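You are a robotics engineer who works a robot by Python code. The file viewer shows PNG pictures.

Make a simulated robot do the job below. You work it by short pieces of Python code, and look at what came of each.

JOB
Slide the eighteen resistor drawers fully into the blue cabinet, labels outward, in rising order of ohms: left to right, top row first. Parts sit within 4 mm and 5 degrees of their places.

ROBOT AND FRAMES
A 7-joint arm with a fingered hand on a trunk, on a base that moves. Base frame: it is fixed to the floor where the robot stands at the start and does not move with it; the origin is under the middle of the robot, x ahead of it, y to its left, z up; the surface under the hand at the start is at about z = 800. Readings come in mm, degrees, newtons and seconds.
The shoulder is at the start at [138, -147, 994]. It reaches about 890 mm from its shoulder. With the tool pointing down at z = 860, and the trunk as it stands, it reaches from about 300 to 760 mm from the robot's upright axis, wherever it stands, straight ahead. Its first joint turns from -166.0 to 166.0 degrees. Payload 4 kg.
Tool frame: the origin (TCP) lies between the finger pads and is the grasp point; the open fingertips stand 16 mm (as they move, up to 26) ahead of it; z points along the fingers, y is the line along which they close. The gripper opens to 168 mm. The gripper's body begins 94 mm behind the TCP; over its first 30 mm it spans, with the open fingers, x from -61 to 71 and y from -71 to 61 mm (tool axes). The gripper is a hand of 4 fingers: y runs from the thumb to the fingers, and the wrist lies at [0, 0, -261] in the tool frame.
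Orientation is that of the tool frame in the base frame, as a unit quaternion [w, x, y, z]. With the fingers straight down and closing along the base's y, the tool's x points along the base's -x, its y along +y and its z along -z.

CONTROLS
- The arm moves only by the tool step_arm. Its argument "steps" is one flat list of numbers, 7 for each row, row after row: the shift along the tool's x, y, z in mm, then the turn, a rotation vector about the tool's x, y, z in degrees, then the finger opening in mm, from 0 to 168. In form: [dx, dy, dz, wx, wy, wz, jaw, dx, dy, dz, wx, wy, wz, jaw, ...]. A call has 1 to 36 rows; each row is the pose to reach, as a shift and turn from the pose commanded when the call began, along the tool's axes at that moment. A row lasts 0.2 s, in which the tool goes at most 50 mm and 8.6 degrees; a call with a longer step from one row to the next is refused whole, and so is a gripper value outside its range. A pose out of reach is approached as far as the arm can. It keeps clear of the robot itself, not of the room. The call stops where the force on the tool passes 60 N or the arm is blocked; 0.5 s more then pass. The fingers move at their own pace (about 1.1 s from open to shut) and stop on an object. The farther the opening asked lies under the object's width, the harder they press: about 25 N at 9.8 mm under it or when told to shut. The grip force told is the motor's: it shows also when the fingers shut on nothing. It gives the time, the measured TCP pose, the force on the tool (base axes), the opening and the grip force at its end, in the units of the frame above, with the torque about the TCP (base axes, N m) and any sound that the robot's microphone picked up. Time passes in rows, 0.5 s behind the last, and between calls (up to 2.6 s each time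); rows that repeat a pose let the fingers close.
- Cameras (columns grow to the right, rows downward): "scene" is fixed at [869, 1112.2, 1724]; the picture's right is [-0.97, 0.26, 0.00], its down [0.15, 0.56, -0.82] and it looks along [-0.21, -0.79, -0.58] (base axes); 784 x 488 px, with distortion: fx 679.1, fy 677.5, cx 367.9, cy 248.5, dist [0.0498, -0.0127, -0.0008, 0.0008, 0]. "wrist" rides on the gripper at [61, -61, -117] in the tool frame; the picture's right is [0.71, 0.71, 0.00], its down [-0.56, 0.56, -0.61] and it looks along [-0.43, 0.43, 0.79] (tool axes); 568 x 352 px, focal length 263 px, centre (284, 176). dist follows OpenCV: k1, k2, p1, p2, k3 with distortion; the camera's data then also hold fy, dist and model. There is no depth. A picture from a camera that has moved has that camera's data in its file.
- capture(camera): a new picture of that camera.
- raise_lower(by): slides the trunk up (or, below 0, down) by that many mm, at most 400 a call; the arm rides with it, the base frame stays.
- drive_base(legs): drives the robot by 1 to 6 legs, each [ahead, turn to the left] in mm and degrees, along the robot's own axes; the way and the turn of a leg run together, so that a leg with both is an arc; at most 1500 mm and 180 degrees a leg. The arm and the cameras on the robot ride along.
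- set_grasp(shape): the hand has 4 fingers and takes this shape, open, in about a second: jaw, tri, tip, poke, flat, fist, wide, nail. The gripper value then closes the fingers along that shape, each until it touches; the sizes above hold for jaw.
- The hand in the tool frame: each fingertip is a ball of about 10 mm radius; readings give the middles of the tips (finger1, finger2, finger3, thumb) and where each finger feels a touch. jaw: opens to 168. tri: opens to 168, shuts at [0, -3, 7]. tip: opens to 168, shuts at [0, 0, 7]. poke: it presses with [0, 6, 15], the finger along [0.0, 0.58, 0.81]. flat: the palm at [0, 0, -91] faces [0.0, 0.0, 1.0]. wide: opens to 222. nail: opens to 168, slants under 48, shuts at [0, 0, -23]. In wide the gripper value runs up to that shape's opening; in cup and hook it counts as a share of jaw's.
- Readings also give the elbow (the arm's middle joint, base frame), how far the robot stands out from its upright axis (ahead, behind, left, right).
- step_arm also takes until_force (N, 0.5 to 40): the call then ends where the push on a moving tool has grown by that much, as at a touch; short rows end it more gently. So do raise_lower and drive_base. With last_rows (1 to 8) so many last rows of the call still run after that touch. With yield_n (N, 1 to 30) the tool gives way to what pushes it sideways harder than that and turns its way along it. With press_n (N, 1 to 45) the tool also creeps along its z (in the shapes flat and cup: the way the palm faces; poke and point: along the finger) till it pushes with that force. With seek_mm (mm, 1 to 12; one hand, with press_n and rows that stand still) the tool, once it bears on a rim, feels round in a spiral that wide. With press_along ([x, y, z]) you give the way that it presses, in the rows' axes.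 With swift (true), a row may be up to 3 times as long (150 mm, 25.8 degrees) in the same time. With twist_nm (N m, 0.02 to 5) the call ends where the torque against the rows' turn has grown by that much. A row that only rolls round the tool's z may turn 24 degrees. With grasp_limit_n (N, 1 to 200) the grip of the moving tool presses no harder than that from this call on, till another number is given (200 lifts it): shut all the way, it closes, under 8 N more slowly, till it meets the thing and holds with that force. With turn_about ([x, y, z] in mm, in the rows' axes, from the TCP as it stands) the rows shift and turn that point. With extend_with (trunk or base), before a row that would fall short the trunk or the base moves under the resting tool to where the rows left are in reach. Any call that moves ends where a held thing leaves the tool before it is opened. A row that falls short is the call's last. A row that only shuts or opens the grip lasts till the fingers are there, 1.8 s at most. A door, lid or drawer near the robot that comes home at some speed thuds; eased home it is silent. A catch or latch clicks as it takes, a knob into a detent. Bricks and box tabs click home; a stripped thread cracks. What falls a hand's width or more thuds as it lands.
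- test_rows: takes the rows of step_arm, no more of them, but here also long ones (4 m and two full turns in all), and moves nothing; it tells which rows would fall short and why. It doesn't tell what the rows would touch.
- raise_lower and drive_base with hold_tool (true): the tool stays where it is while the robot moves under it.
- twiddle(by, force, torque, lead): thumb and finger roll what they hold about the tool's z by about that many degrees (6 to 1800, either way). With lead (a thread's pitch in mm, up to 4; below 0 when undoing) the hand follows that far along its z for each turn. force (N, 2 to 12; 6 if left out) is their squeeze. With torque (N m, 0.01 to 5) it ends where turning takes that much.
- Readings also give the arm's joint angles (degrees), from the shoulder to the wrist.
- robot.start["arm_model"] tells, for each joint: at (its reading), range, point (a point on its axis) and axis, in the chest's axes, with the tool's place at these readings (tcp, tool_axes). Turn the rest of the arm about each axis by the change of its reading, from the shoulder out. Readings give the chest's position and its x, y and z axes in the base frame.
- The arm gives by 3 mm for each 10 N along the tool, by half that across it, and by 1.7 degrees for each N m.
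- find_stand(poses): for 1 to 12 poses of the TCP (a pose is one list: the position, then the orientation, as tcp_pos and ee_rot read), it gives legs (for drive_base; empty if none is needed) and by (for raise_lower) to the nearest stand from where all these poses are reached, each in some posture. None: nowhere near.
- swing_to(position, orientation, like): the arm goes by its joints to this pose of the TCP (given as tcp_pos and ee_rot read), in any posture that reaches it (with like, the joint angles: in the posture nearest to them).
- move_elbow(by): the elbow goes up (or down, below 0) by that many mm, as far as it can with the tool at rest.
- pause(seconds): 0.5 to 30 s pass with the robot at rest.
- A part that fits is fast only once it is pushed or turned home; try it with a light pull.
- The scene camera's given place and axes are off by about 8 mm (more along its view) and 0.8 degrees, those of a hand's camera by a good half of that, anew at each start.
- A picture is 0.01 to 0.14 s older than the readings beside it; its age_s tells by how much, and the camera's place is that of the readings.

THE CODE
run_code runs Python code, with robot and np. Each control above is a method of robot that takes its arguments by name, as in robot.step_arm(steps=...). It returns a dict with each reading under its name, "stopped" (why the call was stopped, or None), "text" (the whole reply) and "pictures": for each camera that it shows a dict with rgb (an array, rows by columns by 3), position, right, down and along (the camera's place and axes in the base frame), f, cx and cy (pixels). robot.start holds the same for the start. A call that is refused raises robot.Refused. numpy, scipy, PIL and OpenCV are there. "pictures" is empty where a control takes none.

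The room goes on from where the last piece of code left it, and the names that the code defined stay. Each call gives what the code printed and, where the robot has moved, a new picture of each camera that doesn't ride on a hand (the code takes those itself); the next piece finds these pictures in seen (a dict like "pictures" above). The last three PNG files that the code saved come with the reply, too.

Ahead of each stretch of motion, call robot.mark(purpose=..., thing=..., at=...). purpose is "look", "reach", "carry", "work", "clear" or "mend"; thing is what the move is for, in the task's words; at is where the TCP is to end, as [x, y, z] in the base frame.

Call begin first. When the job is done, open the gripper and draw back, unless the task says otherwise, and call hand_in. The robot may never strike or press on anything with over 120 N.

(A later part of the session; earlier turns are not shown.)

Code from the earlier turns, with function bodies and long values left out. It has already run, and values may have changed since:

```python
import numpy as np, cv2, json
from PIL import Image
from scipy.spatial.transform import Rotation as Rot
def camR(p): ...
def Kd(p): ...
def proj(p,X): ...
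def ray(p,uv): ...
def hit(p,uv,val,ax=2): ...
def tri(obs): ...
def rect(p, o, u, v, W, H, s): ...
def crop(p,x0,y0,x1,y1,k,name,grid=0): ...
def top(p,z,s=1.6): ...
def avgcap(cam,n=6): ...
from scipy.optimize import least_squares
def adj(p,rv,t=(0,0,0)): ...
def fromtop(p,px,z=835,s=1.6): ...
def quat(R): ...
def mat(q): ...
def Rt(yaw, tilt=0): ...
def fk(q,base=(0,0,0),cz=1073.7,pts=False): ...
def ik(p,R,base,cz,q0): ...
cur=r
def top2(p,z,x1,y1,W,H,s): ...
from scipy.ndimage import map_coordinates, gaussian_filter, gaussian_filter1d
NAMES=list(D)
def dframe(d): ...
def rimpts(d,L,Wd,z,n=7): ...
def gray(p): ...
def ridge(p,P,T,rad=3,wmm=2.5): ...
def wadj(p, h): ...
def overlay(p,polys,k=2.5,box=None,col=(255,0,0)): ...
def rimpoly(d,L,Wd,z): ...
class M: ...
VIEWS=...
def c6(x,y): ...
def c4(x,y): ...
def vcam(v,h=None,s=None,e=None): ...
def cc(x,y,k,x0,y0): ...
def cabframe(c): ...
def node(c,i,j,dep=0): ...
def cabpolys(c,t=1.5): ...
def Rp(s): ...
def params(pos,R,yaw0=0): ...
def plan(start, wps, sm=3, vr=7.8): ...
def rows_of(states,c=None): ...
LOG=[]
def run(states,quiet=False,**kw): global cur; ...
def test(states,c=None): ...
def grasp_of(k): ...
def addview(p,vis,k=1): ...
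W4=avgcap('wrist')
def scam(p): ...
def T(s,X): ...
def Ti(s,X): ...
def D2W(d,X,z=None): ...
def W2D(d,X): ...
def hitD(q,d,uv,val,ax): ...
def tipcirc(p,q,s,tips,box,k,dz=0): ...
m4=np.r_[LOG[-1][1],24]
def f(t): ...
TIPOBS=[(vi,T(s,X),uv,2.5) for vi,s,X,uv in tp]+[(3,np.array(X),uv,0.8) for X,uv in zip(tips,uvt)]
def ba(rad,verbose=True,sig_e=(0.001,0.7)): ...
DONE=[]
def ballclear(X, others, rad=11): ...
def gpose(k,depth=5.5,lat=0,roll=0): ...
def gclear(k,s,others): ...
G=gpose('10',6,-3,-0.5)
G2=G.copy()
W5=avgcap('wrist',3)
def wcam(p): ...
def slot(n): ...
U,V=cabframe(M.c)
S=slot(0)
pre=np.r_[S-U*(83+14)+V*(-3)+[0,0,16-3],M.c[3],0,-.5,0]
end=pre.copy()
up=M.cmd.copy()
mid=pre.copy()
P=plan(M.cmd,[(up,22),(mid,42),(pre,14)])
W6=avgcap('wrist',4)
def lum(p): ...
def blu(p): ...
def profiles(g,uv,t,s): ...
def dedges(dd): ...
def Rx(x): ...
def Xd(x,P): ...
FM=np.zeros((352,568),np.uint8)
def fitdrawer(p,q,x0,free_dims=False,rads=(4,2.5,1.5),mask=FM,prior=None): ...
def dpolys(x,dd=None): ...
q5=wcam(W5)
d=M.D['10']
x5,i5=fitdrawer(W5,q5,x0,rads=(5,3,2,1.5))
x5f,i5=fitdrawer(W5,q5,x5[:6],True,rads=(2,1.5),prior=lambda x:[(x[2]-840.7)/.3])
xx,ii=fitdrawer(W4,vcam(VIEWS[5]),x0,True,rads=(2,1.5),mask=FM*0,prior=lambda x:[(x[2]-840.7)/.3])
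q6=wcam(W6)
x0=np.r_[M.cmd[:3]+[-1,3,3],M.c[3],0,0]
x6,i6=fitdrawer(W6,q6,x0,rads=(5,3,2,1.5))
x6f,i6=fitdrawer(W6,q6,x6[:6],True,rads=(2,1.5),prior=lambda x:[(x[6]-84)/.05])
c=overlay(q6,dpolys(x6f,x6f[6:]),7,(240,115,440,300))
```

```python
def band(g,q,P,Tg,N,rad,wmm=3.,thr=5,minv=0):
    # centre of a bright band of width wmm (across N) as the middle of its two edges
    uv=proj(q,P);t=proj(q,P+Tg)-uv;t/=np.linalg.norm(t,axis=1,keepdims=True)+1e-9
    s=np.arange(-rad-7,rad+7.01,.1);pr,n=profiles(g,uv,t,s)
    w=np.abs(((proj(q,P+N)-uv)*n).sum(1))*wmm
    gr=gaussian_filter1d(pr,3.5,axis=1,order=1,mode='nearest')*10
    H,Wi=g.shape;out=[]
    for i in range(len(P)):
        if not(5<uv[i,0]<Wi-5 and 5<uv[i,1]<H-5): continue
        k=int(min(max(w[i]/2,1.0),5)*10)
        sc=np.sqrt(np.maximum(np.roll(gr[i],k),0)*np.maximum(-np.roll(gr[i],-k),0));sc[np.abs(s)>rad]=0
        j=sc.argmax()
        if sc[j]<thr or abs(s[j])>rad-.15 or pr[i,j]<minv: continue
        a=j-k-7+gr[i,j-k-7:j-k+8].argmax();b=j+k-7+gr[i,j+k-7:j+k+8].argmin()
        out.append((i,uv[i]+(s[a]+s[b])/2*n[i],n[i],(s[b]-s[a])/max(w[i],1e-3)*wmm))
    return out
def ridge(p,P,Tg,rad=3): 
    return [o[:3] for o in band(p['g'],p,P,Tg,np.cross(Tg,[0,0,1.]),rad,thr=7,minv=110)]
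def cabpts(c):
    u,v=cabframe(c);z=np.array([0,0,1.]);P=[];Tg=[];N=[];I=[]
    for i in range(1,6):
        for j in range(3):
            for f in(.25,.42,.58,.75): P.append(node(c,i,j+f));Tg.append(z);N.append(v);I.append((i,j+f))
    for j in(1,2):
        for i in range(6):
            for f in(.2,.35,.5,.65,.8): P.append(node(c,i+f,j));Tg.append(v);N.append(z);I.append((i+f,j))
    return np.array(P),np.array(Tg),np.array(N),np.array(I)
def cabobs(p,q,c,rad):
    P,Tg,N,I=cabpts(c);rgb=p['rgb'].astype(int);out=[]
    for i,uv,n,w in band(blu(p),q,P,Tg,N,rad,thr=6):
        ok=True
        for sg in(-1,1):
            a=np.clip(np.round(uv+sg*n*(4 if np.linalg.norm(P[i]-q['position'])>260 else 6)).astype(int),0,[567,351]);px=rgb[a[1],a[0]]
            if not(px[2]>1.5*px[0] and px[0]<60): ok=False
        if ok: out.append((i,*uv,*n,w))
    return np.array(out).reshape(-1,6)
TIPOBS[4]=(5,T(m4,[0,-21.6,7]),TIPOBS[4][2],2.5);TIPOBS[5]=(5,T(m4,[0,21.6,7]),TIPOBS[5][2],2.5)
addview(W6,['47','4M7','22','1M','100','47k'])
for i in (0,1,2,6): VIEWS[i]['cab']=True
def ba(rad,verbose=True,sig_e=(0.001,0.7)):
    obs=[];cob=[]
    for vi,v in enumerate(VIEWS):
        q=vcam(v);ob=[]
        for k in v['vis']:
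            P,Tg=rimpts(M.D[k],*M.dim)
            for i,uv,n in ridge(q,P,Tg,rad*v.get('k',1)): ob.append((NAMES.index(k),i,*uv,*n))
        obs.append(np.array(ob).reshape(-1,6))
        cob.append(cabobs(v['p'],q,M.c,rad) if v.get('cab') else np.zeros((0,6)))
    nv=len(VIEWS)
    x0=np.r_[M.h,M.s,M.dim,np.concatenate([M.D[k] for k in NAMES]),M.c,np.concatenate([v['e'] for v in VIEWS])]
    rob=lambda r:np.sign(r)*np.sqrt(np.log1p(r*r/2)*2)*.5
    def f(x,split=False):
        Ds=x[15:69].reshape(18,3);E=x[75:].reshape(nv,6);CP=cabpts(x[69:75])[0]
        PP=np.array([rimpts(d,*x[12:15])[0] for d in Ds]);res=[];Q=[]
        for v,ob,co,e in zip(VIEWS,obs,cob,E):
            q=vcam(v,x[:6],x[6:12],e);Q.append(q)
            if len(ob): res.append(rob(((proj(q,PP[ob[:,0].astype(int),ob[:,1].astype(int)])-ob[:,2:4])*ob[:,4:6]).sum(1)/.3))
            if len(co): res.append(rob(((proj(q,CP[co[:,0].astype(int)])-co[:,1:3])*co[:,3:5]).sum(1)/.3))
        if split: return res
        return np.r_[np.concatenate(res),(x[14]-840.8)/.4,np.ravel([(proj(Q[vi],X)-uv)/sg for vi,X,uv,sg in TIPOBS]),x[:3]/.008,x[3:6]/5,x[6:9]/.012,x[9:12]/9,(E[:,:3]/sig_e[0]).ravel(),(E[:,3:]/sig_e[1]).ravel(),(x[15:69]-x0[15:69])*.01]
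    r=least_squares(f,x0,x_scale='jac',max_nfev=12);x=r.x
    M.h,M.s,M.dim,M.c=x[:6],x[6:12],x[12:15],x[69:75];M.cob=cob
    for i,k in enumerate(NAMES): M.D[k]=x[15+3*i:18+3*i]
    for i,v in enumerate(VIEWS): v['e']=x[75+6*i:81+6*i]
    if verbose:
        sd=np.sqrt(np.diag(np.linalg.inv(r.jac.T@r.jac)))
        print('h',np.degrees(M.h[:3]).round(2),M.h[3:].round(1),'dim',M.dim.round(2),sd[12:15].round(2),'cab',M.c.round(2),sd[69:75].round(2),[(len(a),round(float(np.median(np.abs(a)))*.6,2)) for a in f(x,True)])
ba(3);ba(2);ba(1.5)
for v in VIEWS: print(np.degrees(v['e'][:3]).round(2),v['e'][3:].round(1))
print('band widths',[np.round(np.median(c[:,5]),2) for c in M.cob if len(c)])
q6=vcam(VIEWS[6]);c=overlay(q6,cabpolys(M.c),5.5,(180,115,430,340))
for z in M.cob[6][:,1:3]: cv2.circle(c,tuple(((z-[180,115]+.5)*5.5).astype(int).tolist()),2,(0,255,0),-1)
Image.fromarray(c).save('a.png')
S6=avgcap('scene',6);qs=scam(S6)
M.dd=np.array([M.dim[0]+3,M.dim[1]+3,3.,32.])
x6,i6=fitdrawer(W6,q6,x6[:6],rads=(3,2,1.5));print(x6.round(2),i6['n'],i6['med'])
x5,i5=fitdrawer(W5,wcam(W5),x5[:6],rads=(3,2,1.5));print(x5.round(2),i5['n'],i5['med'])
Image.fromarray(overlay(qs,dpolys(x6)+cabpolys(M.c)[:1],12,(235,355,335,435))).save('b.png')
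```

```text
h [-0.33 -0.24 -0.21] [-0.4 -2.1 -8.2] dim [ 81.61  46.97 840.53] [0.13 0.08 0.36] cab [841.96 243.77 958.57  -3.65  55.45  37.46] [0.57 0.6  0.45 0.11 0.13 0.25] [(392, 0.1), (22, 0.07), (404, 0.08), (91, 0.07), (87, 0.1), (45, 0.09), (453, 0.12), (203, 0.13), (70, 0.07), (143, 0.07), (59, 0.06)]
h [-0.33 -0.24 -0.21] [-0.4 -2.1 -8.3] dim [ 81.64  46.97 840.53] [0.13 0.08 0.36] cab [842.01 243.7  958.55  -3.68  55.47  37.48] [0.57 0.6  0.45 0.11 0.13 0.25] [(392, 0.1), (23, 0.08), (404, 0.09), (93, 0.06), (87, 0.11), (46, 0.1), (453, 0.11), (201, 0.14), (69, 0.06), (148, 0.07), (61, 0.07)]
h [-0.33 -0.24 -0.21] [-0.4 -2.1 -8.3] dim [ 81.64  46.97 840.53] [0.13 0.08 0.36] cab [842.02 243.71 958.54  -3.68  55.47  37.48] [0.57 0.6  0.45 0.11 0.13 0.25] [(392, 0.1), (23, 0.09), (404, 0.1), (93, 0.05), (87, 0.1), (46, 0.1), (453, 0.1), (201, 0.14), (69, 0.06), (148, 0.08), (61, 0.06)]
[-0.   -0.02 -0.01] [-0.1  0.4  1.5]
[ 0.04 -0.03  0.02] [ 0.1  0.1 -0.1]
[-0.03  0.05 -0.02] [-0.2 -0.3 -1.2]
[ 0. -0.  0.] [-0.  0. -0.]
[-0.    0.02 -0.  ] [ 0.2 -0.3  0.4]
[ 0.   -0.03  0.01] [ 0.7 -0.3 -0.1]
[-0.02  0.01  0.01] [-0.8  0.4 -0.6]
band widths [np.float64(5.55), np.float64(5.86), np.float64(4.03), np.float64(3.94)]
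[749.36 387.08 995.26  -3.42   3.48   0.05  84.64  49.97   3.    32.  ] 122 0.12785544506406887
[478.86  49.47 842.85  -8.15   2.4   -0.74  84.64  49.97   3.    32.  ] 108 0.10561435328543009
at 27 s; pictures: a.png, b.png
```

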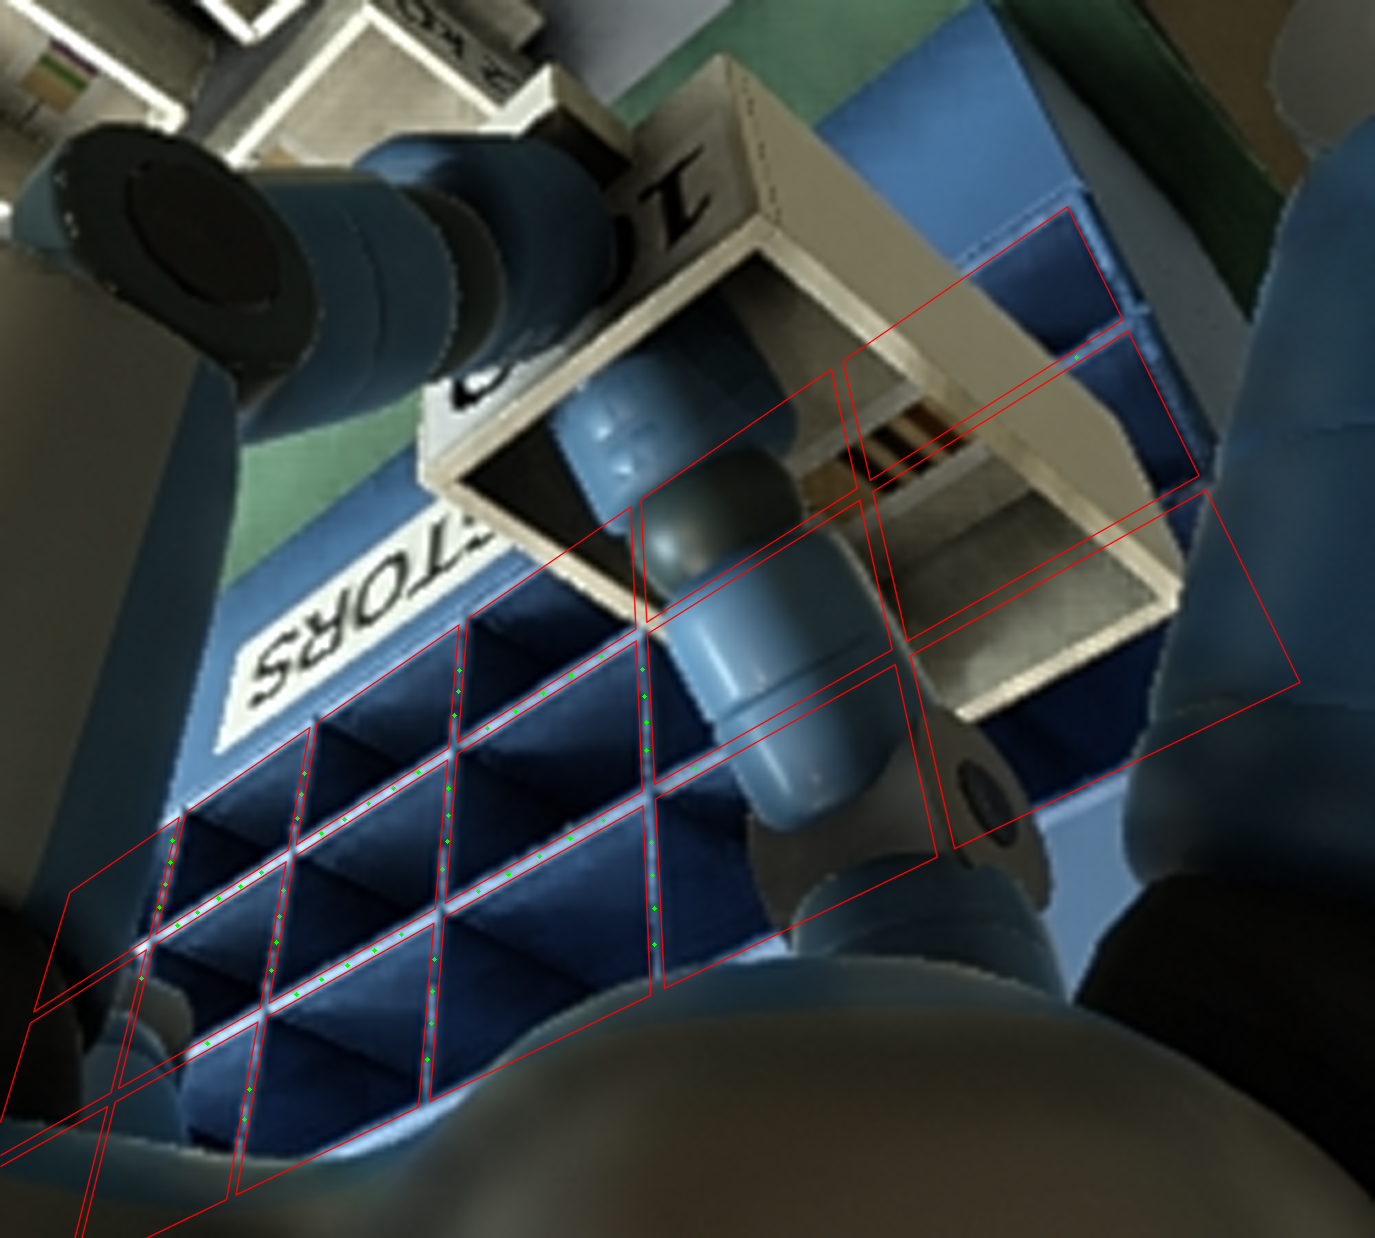

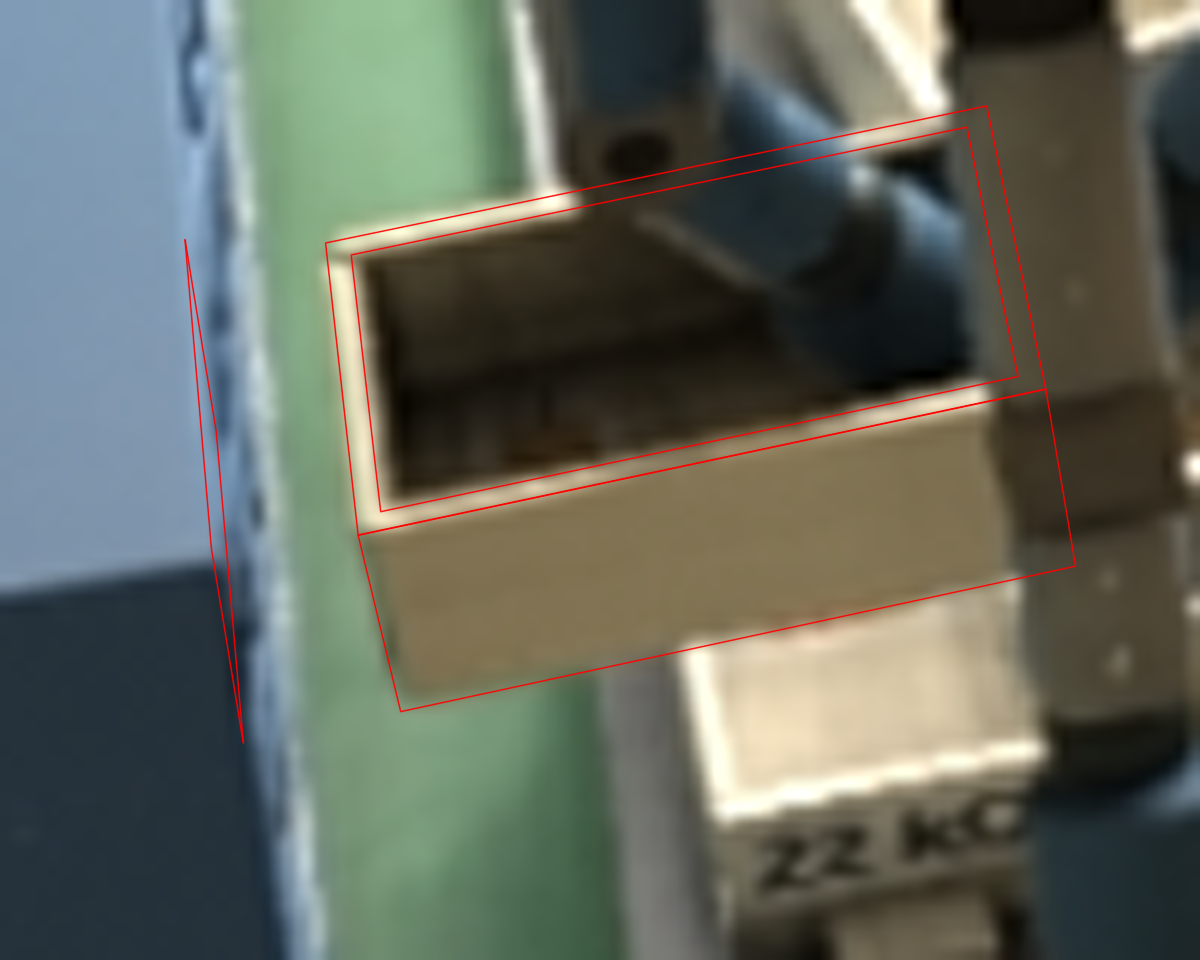

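```python
U,V=cabframe(M.c);Z=np.array([0,0,1.])
def camfit(p,rads=(3,2,1.5),sig=(0.0012,0.8)):
    # refine this picture's camera pose on the cabinet's dividers and the drawers still on the mat
    v=dict(p=p,w=1,e=np.zeros(6));CP=cabpts(M.c)[0]
    for rad in rads:
        q=vcam(v);co=cabobs(p,q,M.c,rad);P=CP[co[:,0].astype(int)];z=co[:,1:3];n=co[:,3:5]
        for k in NAMES:
            if k in DONE or k==M.held: continue
            PP,Tg=rimpts(M.D[k],*M.dim)
            o=ridge(q,PP,Tg,rad)
            if len(o)>=14:
                P=np.vstack([P,PP[[a[0] for a in o]]]);z=np.vstack([z,[a[1] for a in o]]);n=np.vstack([n,[a[2] for a in o]])
        def f(e):
            r=((proj(vcam(v,e=e),P)-z)*n).sum(1)/.3
            return np.r_[np.sign(r)*np.sqrt(np.log1p(r*r/2)*2)*.5,e[:3]/sig[0],e[3:]/sig[1]]
        r=least_squares(f,v['e'],x_scale=[.001]*3+[1]*3);v['e']=r.x
    return vcam(v),(len(co),len(P)-len(co),round(float(np.median(np.abs(r.fun[:-6])))*.6,2),(camR(p).T@v['e'][3:]).round(1).tolist())
def inhand(x,s): # drawer pose in the commanded tool frame
    return Rp(s).T@Rx(x),Ti(s,x[:3])
def toolfor(ih,n,Lin,dz=0,dy=0,pitch=0,gap=0):
    Rd=Rx([0,0,0,M.c[3],pitch,0]);L,Wd,t,H=M.dd
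    o=slot(n)+U*Lin+V*dy+Z*dz-Rd@[L,0,-H/2]
    R=Rd@ih[0].T;return np.r_[params(o-R@ih[1],R,M.c[3]),gap]
def rear(x,n):
    a=Xd(x,[M.dd[0],0,-M.dd[3]/2])-slot(n);return np.array([a@U,a@V,a[2],x[3]-M.c[3],x[4],x[5]]).round(2)
M.held='10'
q6,info=camfit(W6);print(info)
x6,i6=fitdrawer(W6,q6,x6[:6],rads=(3,2,1.5));print('rear',rear(x6,0))
ih=inhand(x6,M.cmd)
tg=toolfor(ih,0,-3);print(tg.round(2))
run(plan(M.cmd,[(tg,8)],sm=2));print(cur['fingertips'])
W7=avgcap('wrist',4);q7,info=camfit(W7);print(info)
def pred(ih,s):
    return np.r_[T(s,ih[1]),Rot.from_matrix(Rp(s)@ih[0]).as_euler('ZYX',degrees=True)]
x7,i7=fitdrawer(W7,q7,pred(ih,M.cmd),rads=(3,2,1.5));print('rear',rear(x7,0),i7['n'],i7['med'])
Image.fromarray(overlay(q7,dpolys(x7)+cabpolys(M.c),7,(240,115,440,300))).save('a.png')
crop(W7,320,160,440,280,10,'b.png',10);
```

```text
(61, 219, 0.1, [-0.6, -0.5, 0.8])
rear [-18.13  -1.14  -3.07   0.27   3.48   0.06]
[766.24 384.95 988.47  -3.35   3.48  -0.58   0.  ]
t 27.9 n 3 cmd [766.2 385.  988.5  -3.3   3.5  -0.6   0. ] err [ 1.7 -0.9  0.   0.2  0.  -0.1] F [-0.2, 0.0, 0.8] gap 0.8 25.2 q [15, -51, 42, 59, 10, 76, 27] ['touch: [-, [0.0, 2.3, 5.4], -, [0.2, -1.7, 5.8]]', "joints allow a turn about the tool's z of: [210.0, -200.0]"]
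[[97.8, 0.7, 5.4], [0.1, 7.6, 6.0], [-108.9, 0.0, -0.7], [0.2, -8.5, 5.1]]
(51, 236, 0.1, [-1.5, 1.0, 0.7])
rear [-2.68  0.51  0.85  0.28  0.47  0.07] 127 0.18234756089898332
at 28 s; pictures: scene, a.png, b.png
```

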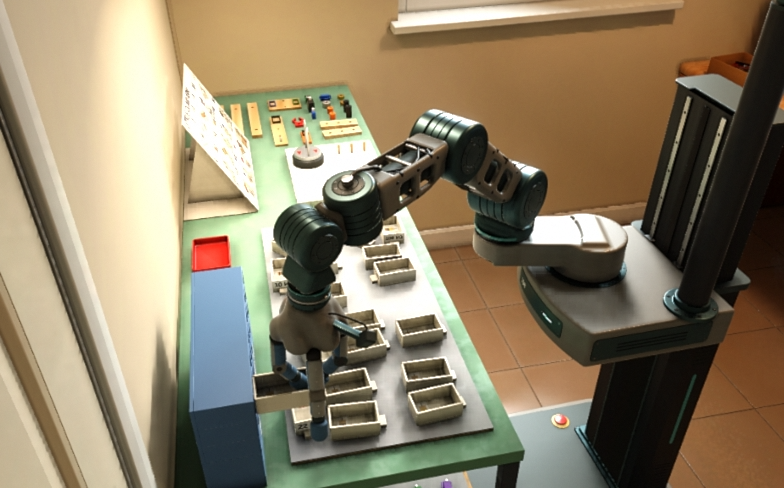

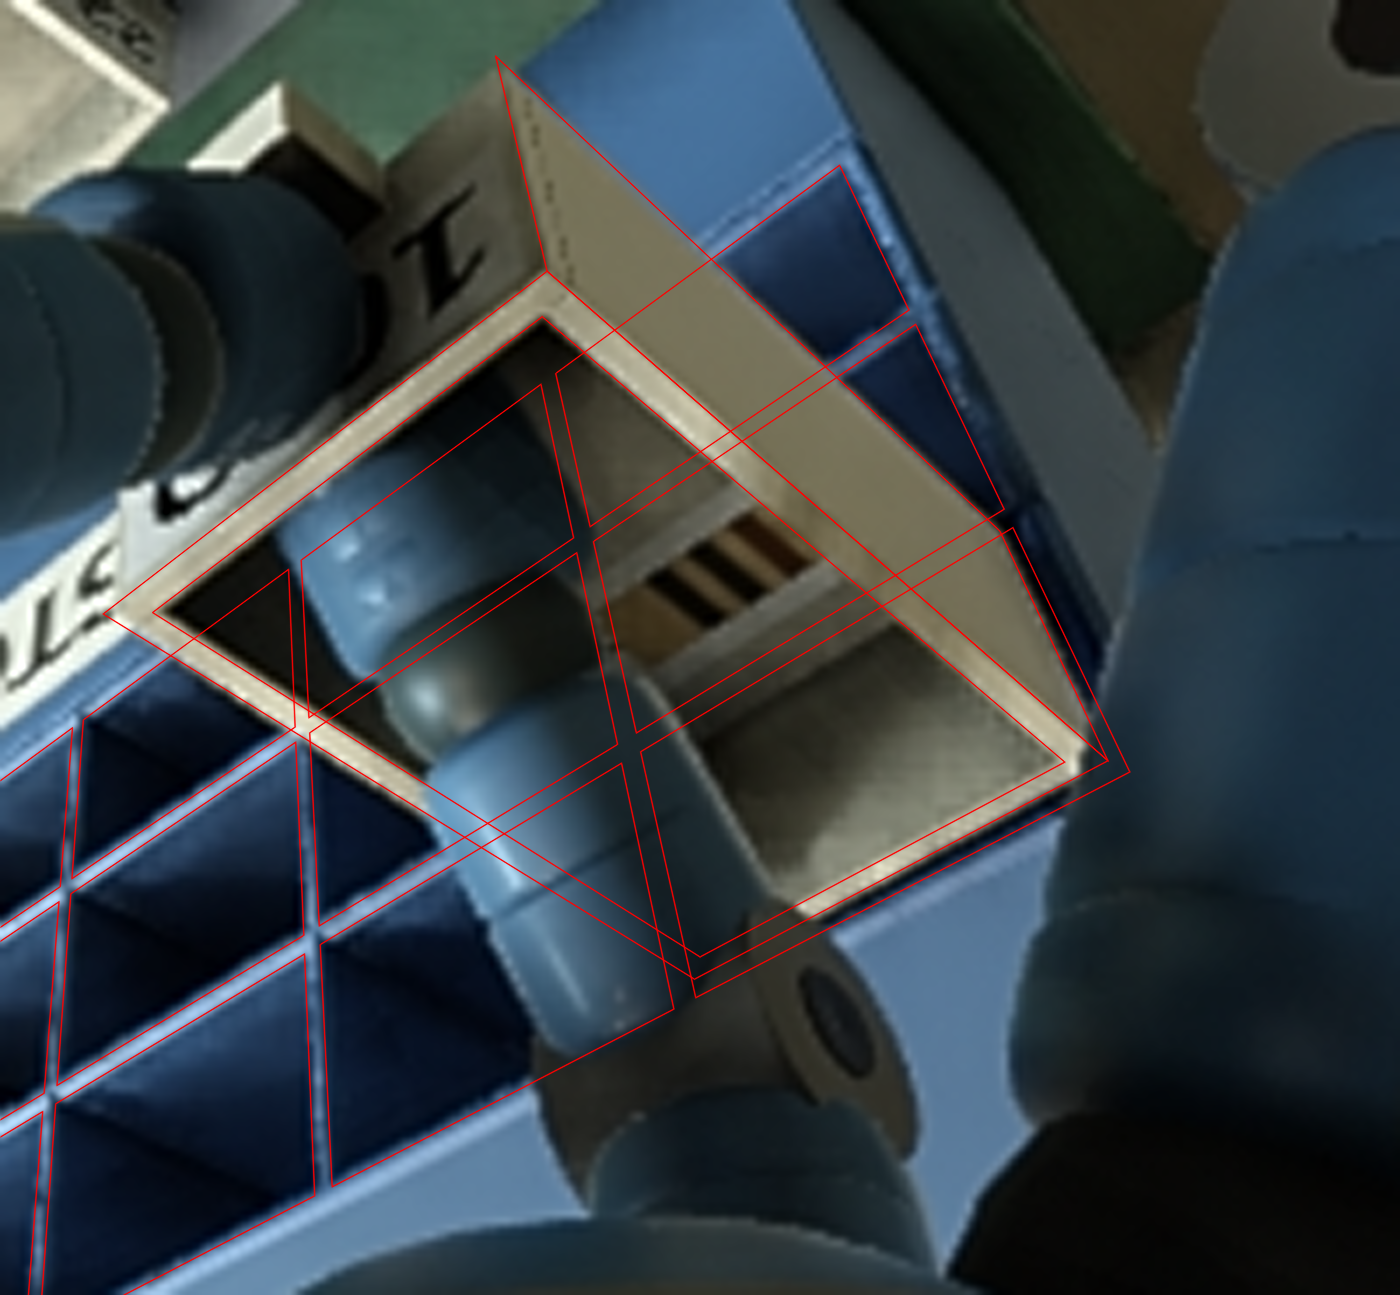

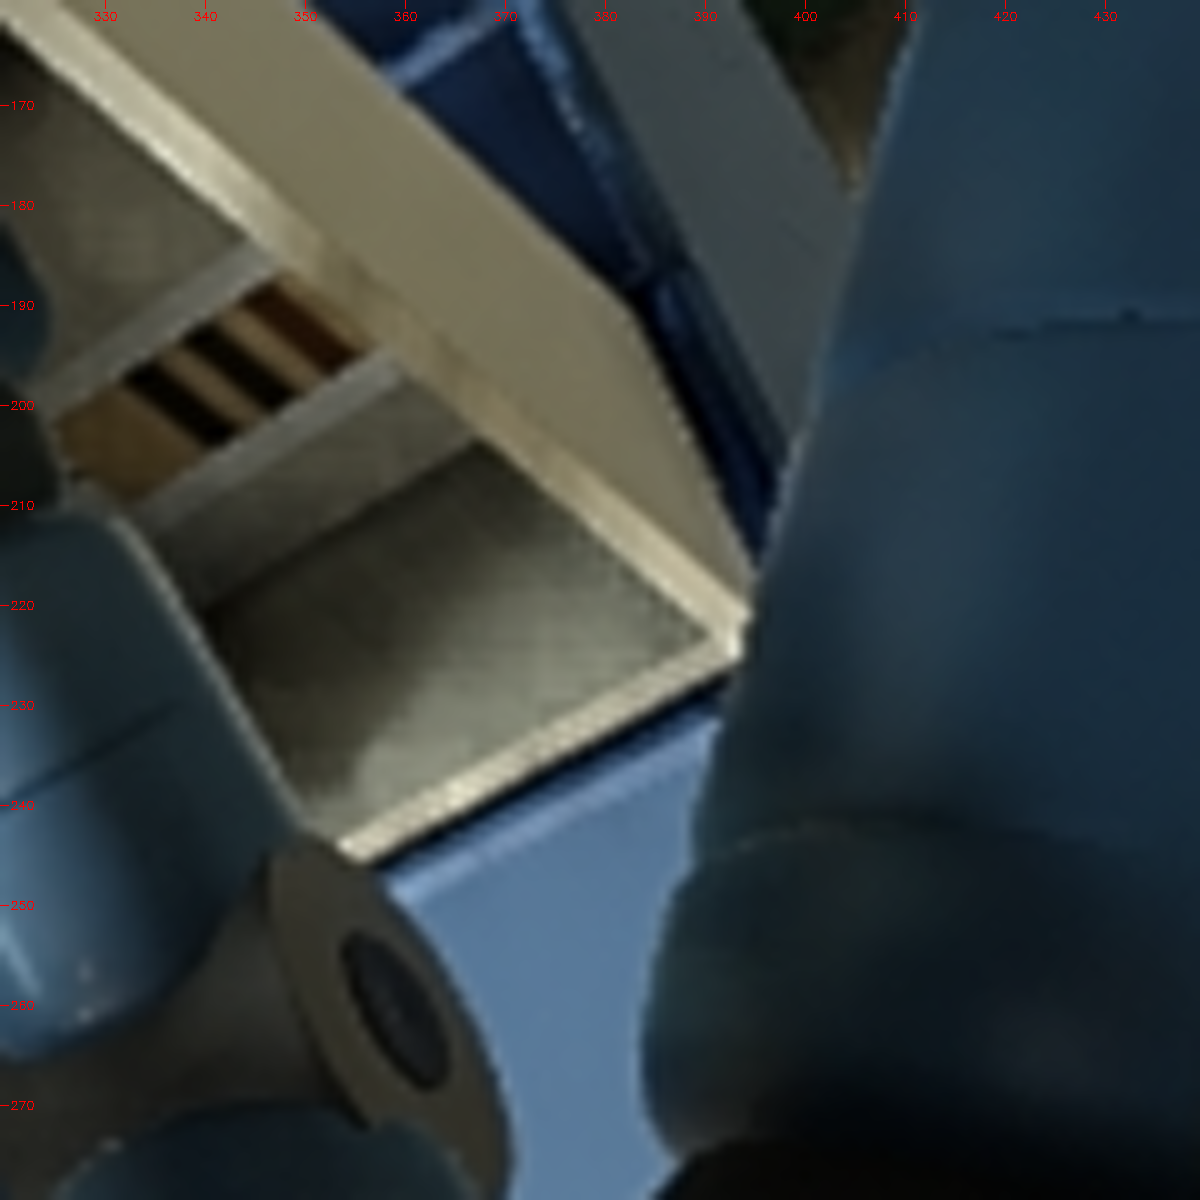

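```python
def tocam(q,x): return camR(q)@Rx(x),camR(q)@(x[:3]-q['position'])
def fromcam(q,c): return np.r_[q['position']+camR(q).T@c[1],Rot.from_matrix(camR(q).T@c[0]).as_euler('ZYX',degrees=True)]
M.ic=tocam(q6,x6)
x7,i7=fitdrawer(W7,q7,fromcam(q7,M.ic),rads=(1.5,1.2));print('rear',rear(x7,0),i7['n'],i7['med'],rear(fromcam(q7,M.ic),0))
ih=inhand(x7,M.cmd)
robot.mark(purpose='work',thing='10 ohm drawer',at=toolfor(ih,0,45)[:3].round().tolist())
a=toolfor(ih,0,1);b=toolfor(ih,0,22)
run(plan(M.cmd,[(a,5),(b,5)],sm=1),until_force=4)
W8=avgcap('wrist',3);q8,info=camfit(W8);print(info)
x8=fromcam(q8,M.ic);print(rear(x8,0))
Image.fromarray(overlay(q8,dpolys(x8),7,(240,115,440,300))).save('a.png')
```

```text
rear [-2.69  0.49  0.84  0.25  0.47  0.07] 123 0.1739176879280771 [-2.21  0.37  0.7   0.33  0.17  0.07]
t 29.4 n 5 cmd [790.8 383.3 987.   -3.6   4.   -0.6   0. ] err [ 1.9  0.6 -0.7 -0.1 -0.  -0. ] F [0.4, -0.6, -0.3] gap 0.8 24.6 q [10, -44, 46, 54, 13, 77, 22] ['touch: [-, [0.0, 2.3, 4.7], -, [-0.3, -0.7, 5.7]]', "joints allow a turn about the tool's z of: [220.0, -190.0]"]
(38, 240, 0.1, [-1.7, 1.2, 0.7])
[21.86  0.55 -0.78 -0.15 -0.28 -0.06]
at 29 s; pictures: scene, a.png
```

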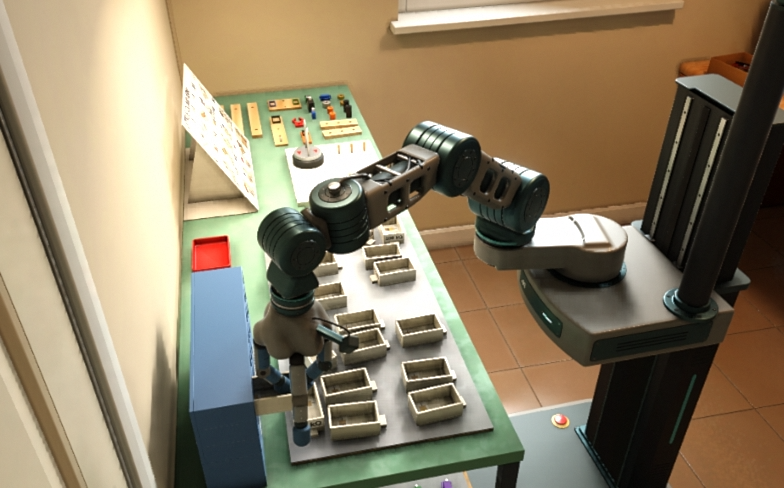

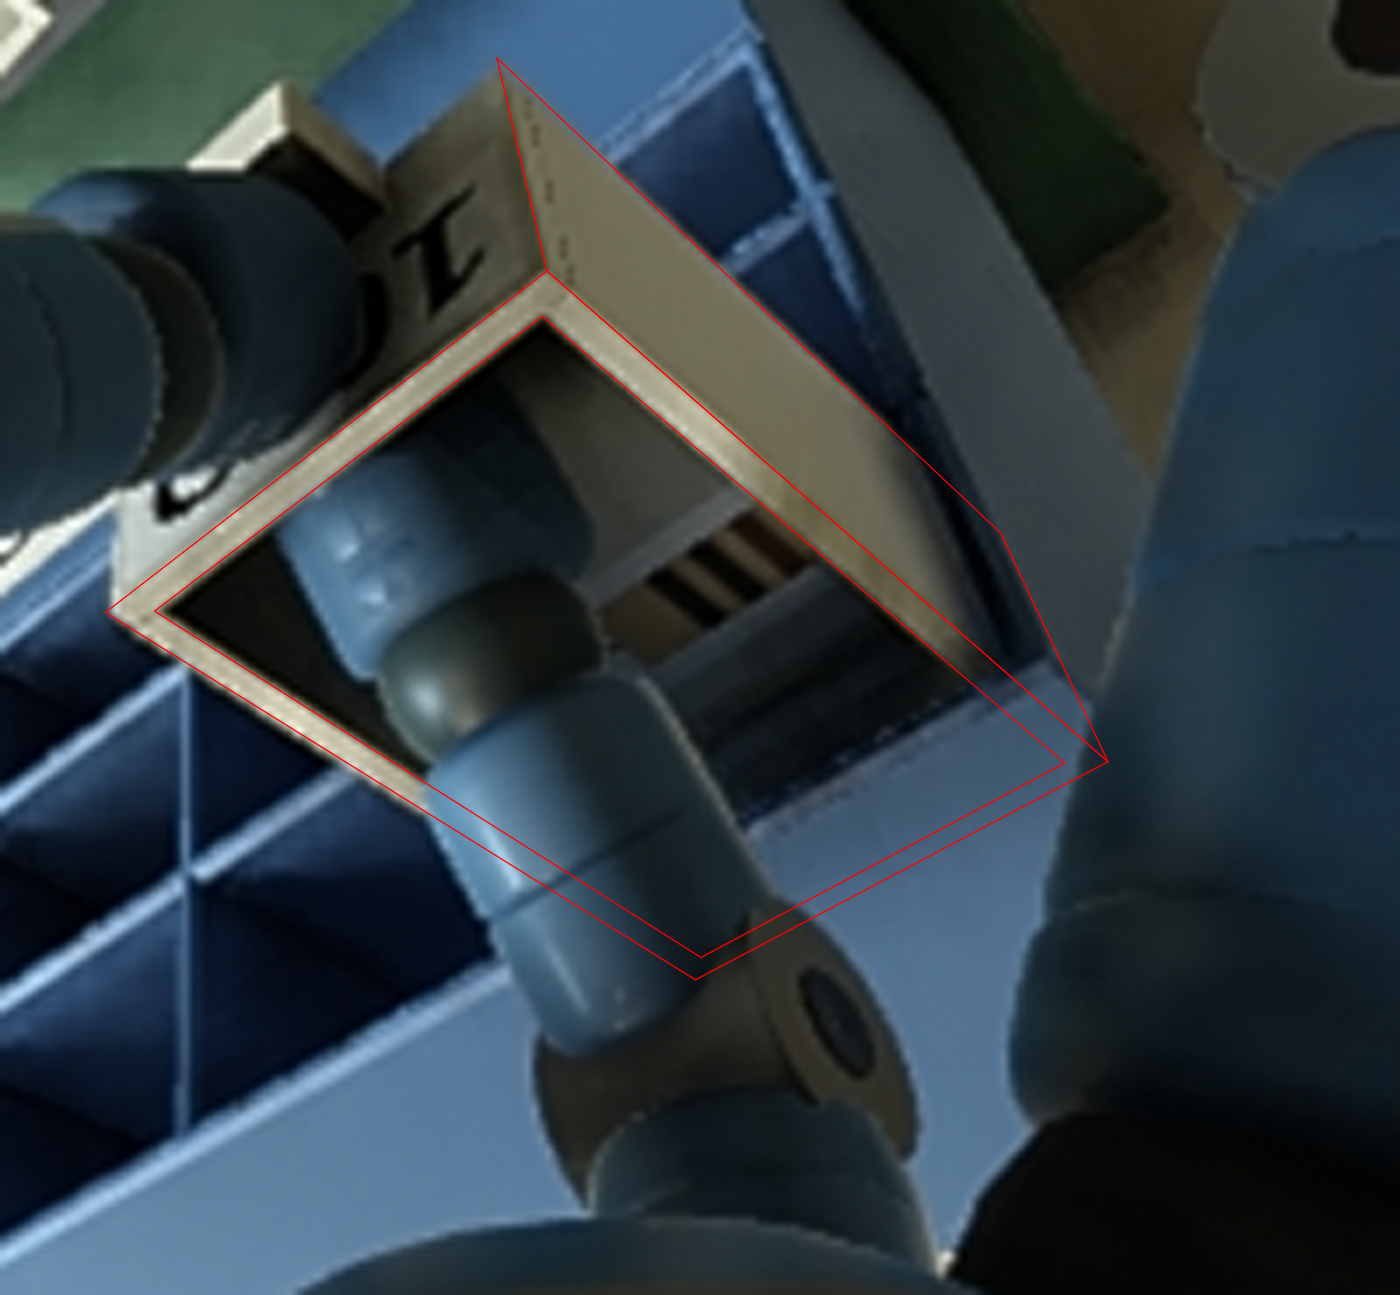

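```python
print(ih[1].round(1))
PIN=np.array([0,0,5.5])
def about(p,yaw,tilt,roll,gap,pt=PIN):
    s=np.array([0,0,0,yaw,tilt,roll,gap],float);s[:3]=p-Rp(s)@pt;return s
p0=T(M.cmd,PIN);c0=M.cmd.copy()
st=[about(p0+U*22*f,c0[3],c0[4]+(21-c0[4])*f,c0[5],0) for f in (.25,.5,.75,1)]
run(st,until_force=5,grasp_limit_n=6);print(cur['fingertips'],cur['wrist_torque'])
W9=avgcap('wrist',3);q9,info=camfit(W9);print(info)
x0=x8.copy();x0[:3]+=U*22
Image.fromarray(overlay(q9,dpolys(x0),6,(220,100,440,300))).save('a.png')
S9=avgcap('scene',3);crop(S9,225,310,365,450,8,'b.png');
```

```text
[ 2.6 -2.1 -6.5]
t 30.7 n 4 cmd [811.1 381.9 986.6  -3.6  21.   -0.6   0. ] err [ 1.1  1.1  0.7  0.1 -0.  -0.1] F [-0.8, 0.7, -0.7] gap 0.0 6.2 q [19, -61, 40, 67, 26, 55, 20] ['touch: [-, [0.0, 3.2, 5.0], -, [1.0, -3.1, 11.2]]', "joints allow a turn about the tool's z of: [210.0, -190.0]"]
[[97.2, 0.2, 5.1], [-0.2, 10.0, 7.0], [-108.9, 0.0, -0.7], [0.7, -8.3, 6.1]] [0.02, 0.06, 0.02]
(14, 96, 0.17, [-2.5, 1.2, 0.4])
at 31 s; pictures: scene, a.png, b.png
```

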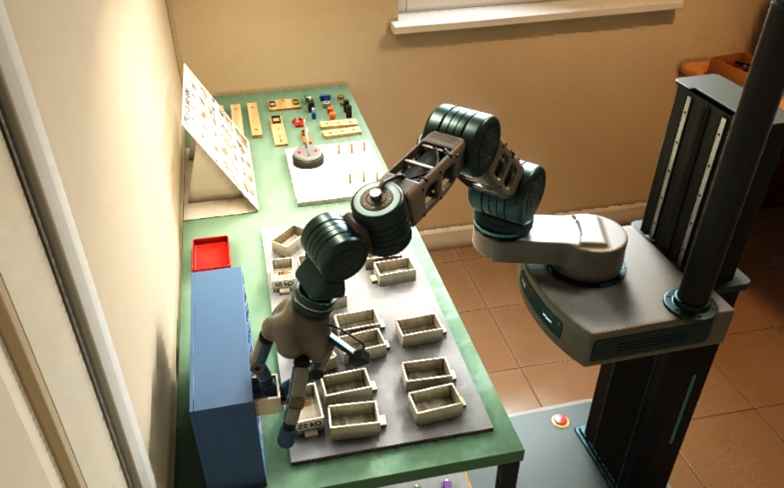

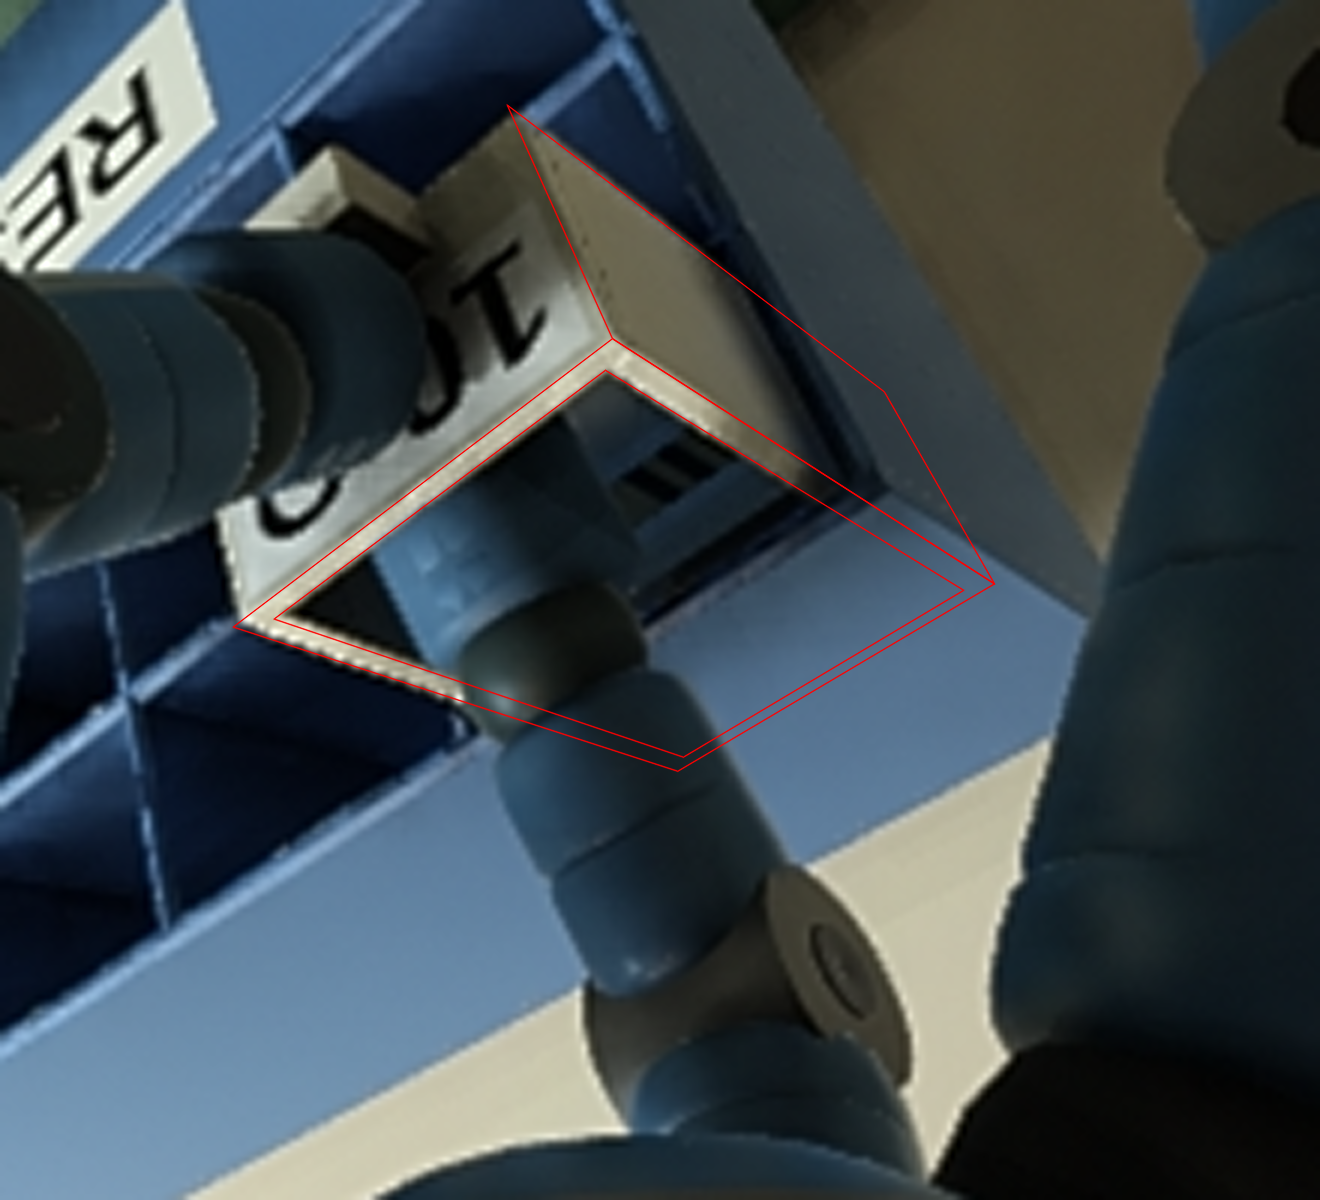

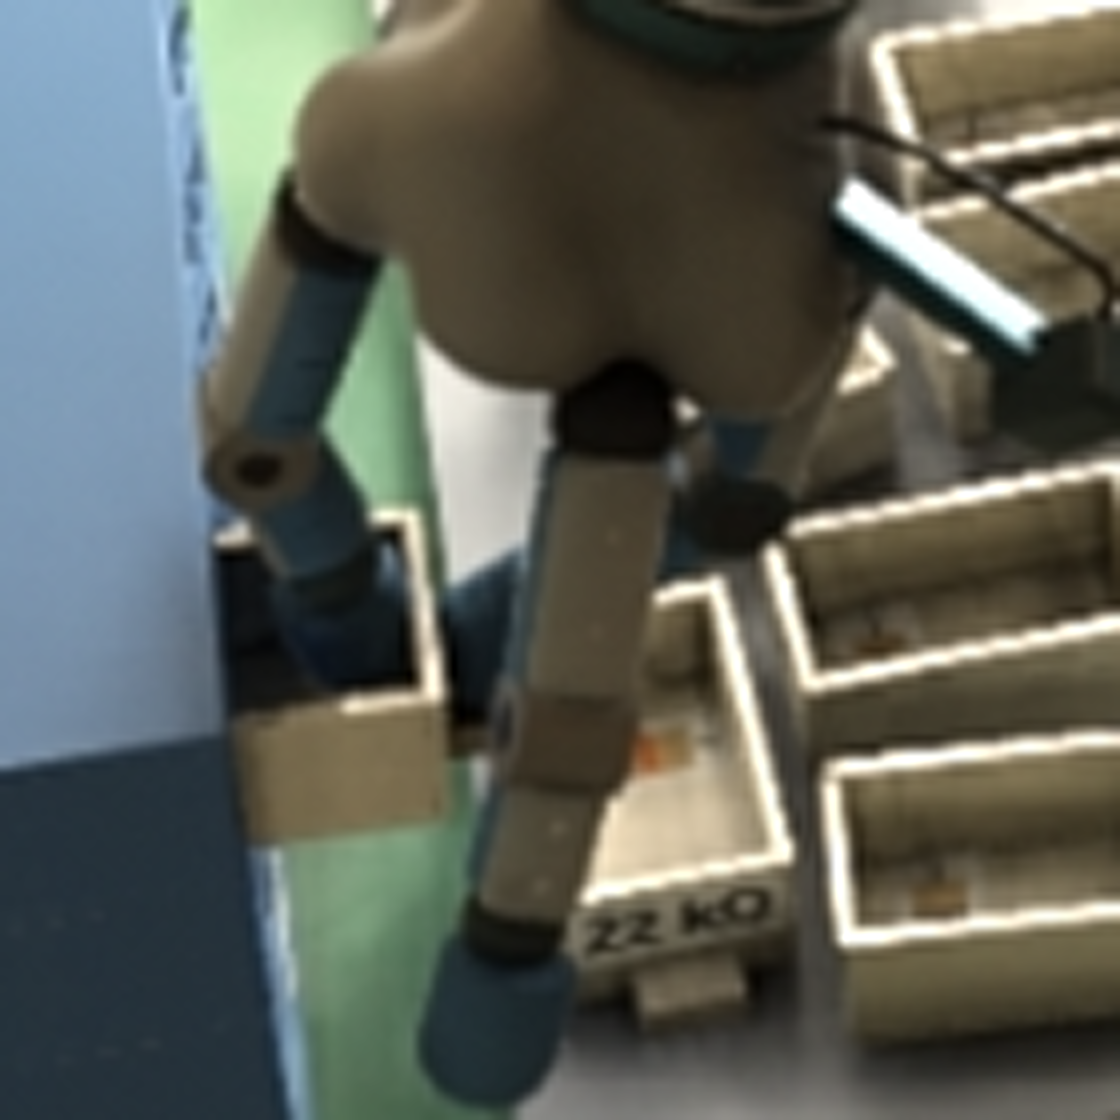

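```python
def finger(r,z=7):
    B=np.array([46,-91.]);Tp=np.array([r,z]);d=np.linalg.norm(Tp-B);l1,l2=57.5,53.5
    al=np.arccos(np.clip((l1*l1+d*d-l2*l2)/(2*l1*d),-1,1));a=np.arctan2(Tp[0]-B[0],Tp[1]-B[1])+al
    K=B+l1*np.array([np.sin(a),np.cos(a)])
    return np.vstack([np.linspace(Tp,K,9),np.linspace(K,B,9)[1:]])
def tipr(gap): return max(gap,1)/2+9.5
def handpts(s):
    f=finger(tipr(s[6]));o=np.zeros(len(f));g=finger(123.5,-13)
    return dict(f2=T(s,np.c_[o,f]),th=T(s,np.c_[o,-f[:,0],f[:,1]]),f1=T(s,np.c_[g[:,0],o,g[:,1]]),f3=T(s,np.c_[-g[:,0],o,g[:,1]]))
qs=scam(S9);c=crop(S9,225,310,365,450,8,None)
for k in('f2','th'):
    for X in handpts(M.cmd)[k][::2]:
        uv=proj(qs,X);cv2.circle(c,tuple(((uv-[225,310]+.5)*8).astype(int).tolist()),int(679*10.5/np.linalg.norm(X-qs['position'])*8),(255,0,0),1)
Image.fromarray(c).save('a.png')
def loc(X,n): # slot frame: depth, left, up from the slot's centre
    a=np.asarray(X)-slot(n);return np.stack([a@U,a@V,a[...,2]],-1)
def boxd(P,lo,hi): return np.linalg.norm(np.maximum(np.maximum(np.array(lo)-P,P-np.array(hi)),0),axis=-1)
RIM=14.75
def clear(s,n,Lin,own=True):
    H=handpts(s);out={}
    A=np.vstack(list(H.values()));P=loc(A,n);r,c=divmod(n,6)
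    out['cab']=boxd(P,[0,-(5.5-c)*55.5-1.5,-300],[90,(c+.5)*55.5+1.5,r*37.5+20.5]).min()-10.5
    ds=[99]
    for m in range(18):
        if m!=n and NAMES[m] in DONE: ds.append(boxd(loc(A,m),[-13,-11,RIM-31],[0,11,RIM-23]).min()-10.5)
    out['tabs']=min(ds)
    if own:
        f=Lin-85
        out['wall']=boxd(P,[f,-25,RIM-32],[f+3,25,RIM]).min()-10;out['tab']=boxd(P,[f-12.5,-11,RIM-31],[f,11,RIM-23]).min()-10
    oth=[k for k in NAMES if k not in DONE and k!=NAMES[n]]
    out['mat']=min(ballclear(X,oth,10.5) for X in A if X[2]<875) if A[:,2].min()<875 else 99
    return {k:round(float(v),1) for k,v in out.items()}
def f2state(n,dep,up,tilt,gap,lat=0):
    return about(slot(n)+U*dep+V*lat+Z*up,M.c[3],tilt,0,gap,np.array([0,tipr(gap),7]))
def outpath(n,Lin,c0,tp=54):
    b=loc(T(c0,[0,10,7]),n);f=Lin-85
    rel=about(T(c0,[0,10,7])+U*3,c0[3],c0[4],c0[5],12,np.array([0,tipr(12),7]))
    p1=f2state(n,b[0]+1.5,RIM+16,c0[4]+3,12,b[1])
    p2=f2state(n,f-26,RIM+14,tp-12,12)
    p3=f2state(n,f-33,RIM-27,tp,12)
    p4=f2state(n,f-26,RIM-27,tp,12)
    return rel,plan(rel,[(p1,13),(p2,20),(p3,22),(p4,10)],sm=2)
Lin=44
print(loc(T(M.cmd,[0,10,7]),0),clear(M.cmd,0,Lin))
rel,P=outpath(0,Lin,M.cmd)
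for s in [rel,*P]: print(s.round(1),clear(s,0,Lin))
print(test(np.vstack([rel,P,f2state(0,-18,RIM-27,54,12)])))
```

```text
[-27.83116516  -2.75657841   6.36789402] {'cab': 11.1, 'tabs': 99.0, 'wall': -4.5, 'tab': -2.5, 'mat': 99.0}
[809.  382.1 984.6  -3.6  21.   -0.6  12. ] {'cab': 8.2, 'tabs': 99.0, 'wall': 2.8, 'tab': -6.5, 'mat': 99.0}
[808.6 382.1 991.   -3.6  21.8  -0.5  12. ] {'cab': 11.1, 'tabs': 99.0, 'wall': 2.8, 'tab': -0.3, 'mat': 99.0}
[ 807.6  382.1 1003.4   -3.7   23.5   -0.1   12. ] {'cab': 16.3, 'tabs': 99.0, 'wall': 3.7, 'tab': 11.8, 'mat': 99.0}
[ 796.6  383.6 1006.1   -3.7   28.9    0.    12. ] {'cab': 28.1, 'tabs': 99.0, 'wall': 5.5, 'tab': 15.9, 'mat': 99.0}
[ 779.8  385.8 1003.1   -3.7   36.6    0.    12. ] {'cab': 44.8, 'tabs': 99.0, 'wall': 10.0, 'tab': 22.3, 'mat': 99.0}
[767.5 387.4 994.2  -3.7  43.6   0.   12. ] {'cab': 57.1, 'tabs': 99.0, 'wall': 17.7, 'tab': 23.9, 'mat': 99.0}
[764.4 387.6 973.4  -3.7  49.5   0.   12. ] {'cab': 60.8, 'tabs': 99.0, 'wall': 20.3, 'tab': 11.2, 'mat': 99.0}
[765.  387.6 957.6  -3.7  53.7   0.   12. ] {'cab': 60.8, 'tabs': 99.0, 'wall': 20.3, 'tab': 7.8, 'mat': 99.0}
[769.3 387.3 956.6  -3.7  54.    0.   12. ] {'cab': 56.5, 'tabs': 99.0, 'wall': 16.0, 'tab': 3.5, 'mat': 99.0}
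every row is in reach
fingertips at the last pose, as now bent (base frame): [[829.0, 482.0, 954.0], [831.0, 384.0, 961.0], [811.0, 276.0, 957.0], [819.0, 385.0, 947.0]]
at 31 s; pictures: scene, a.png
```

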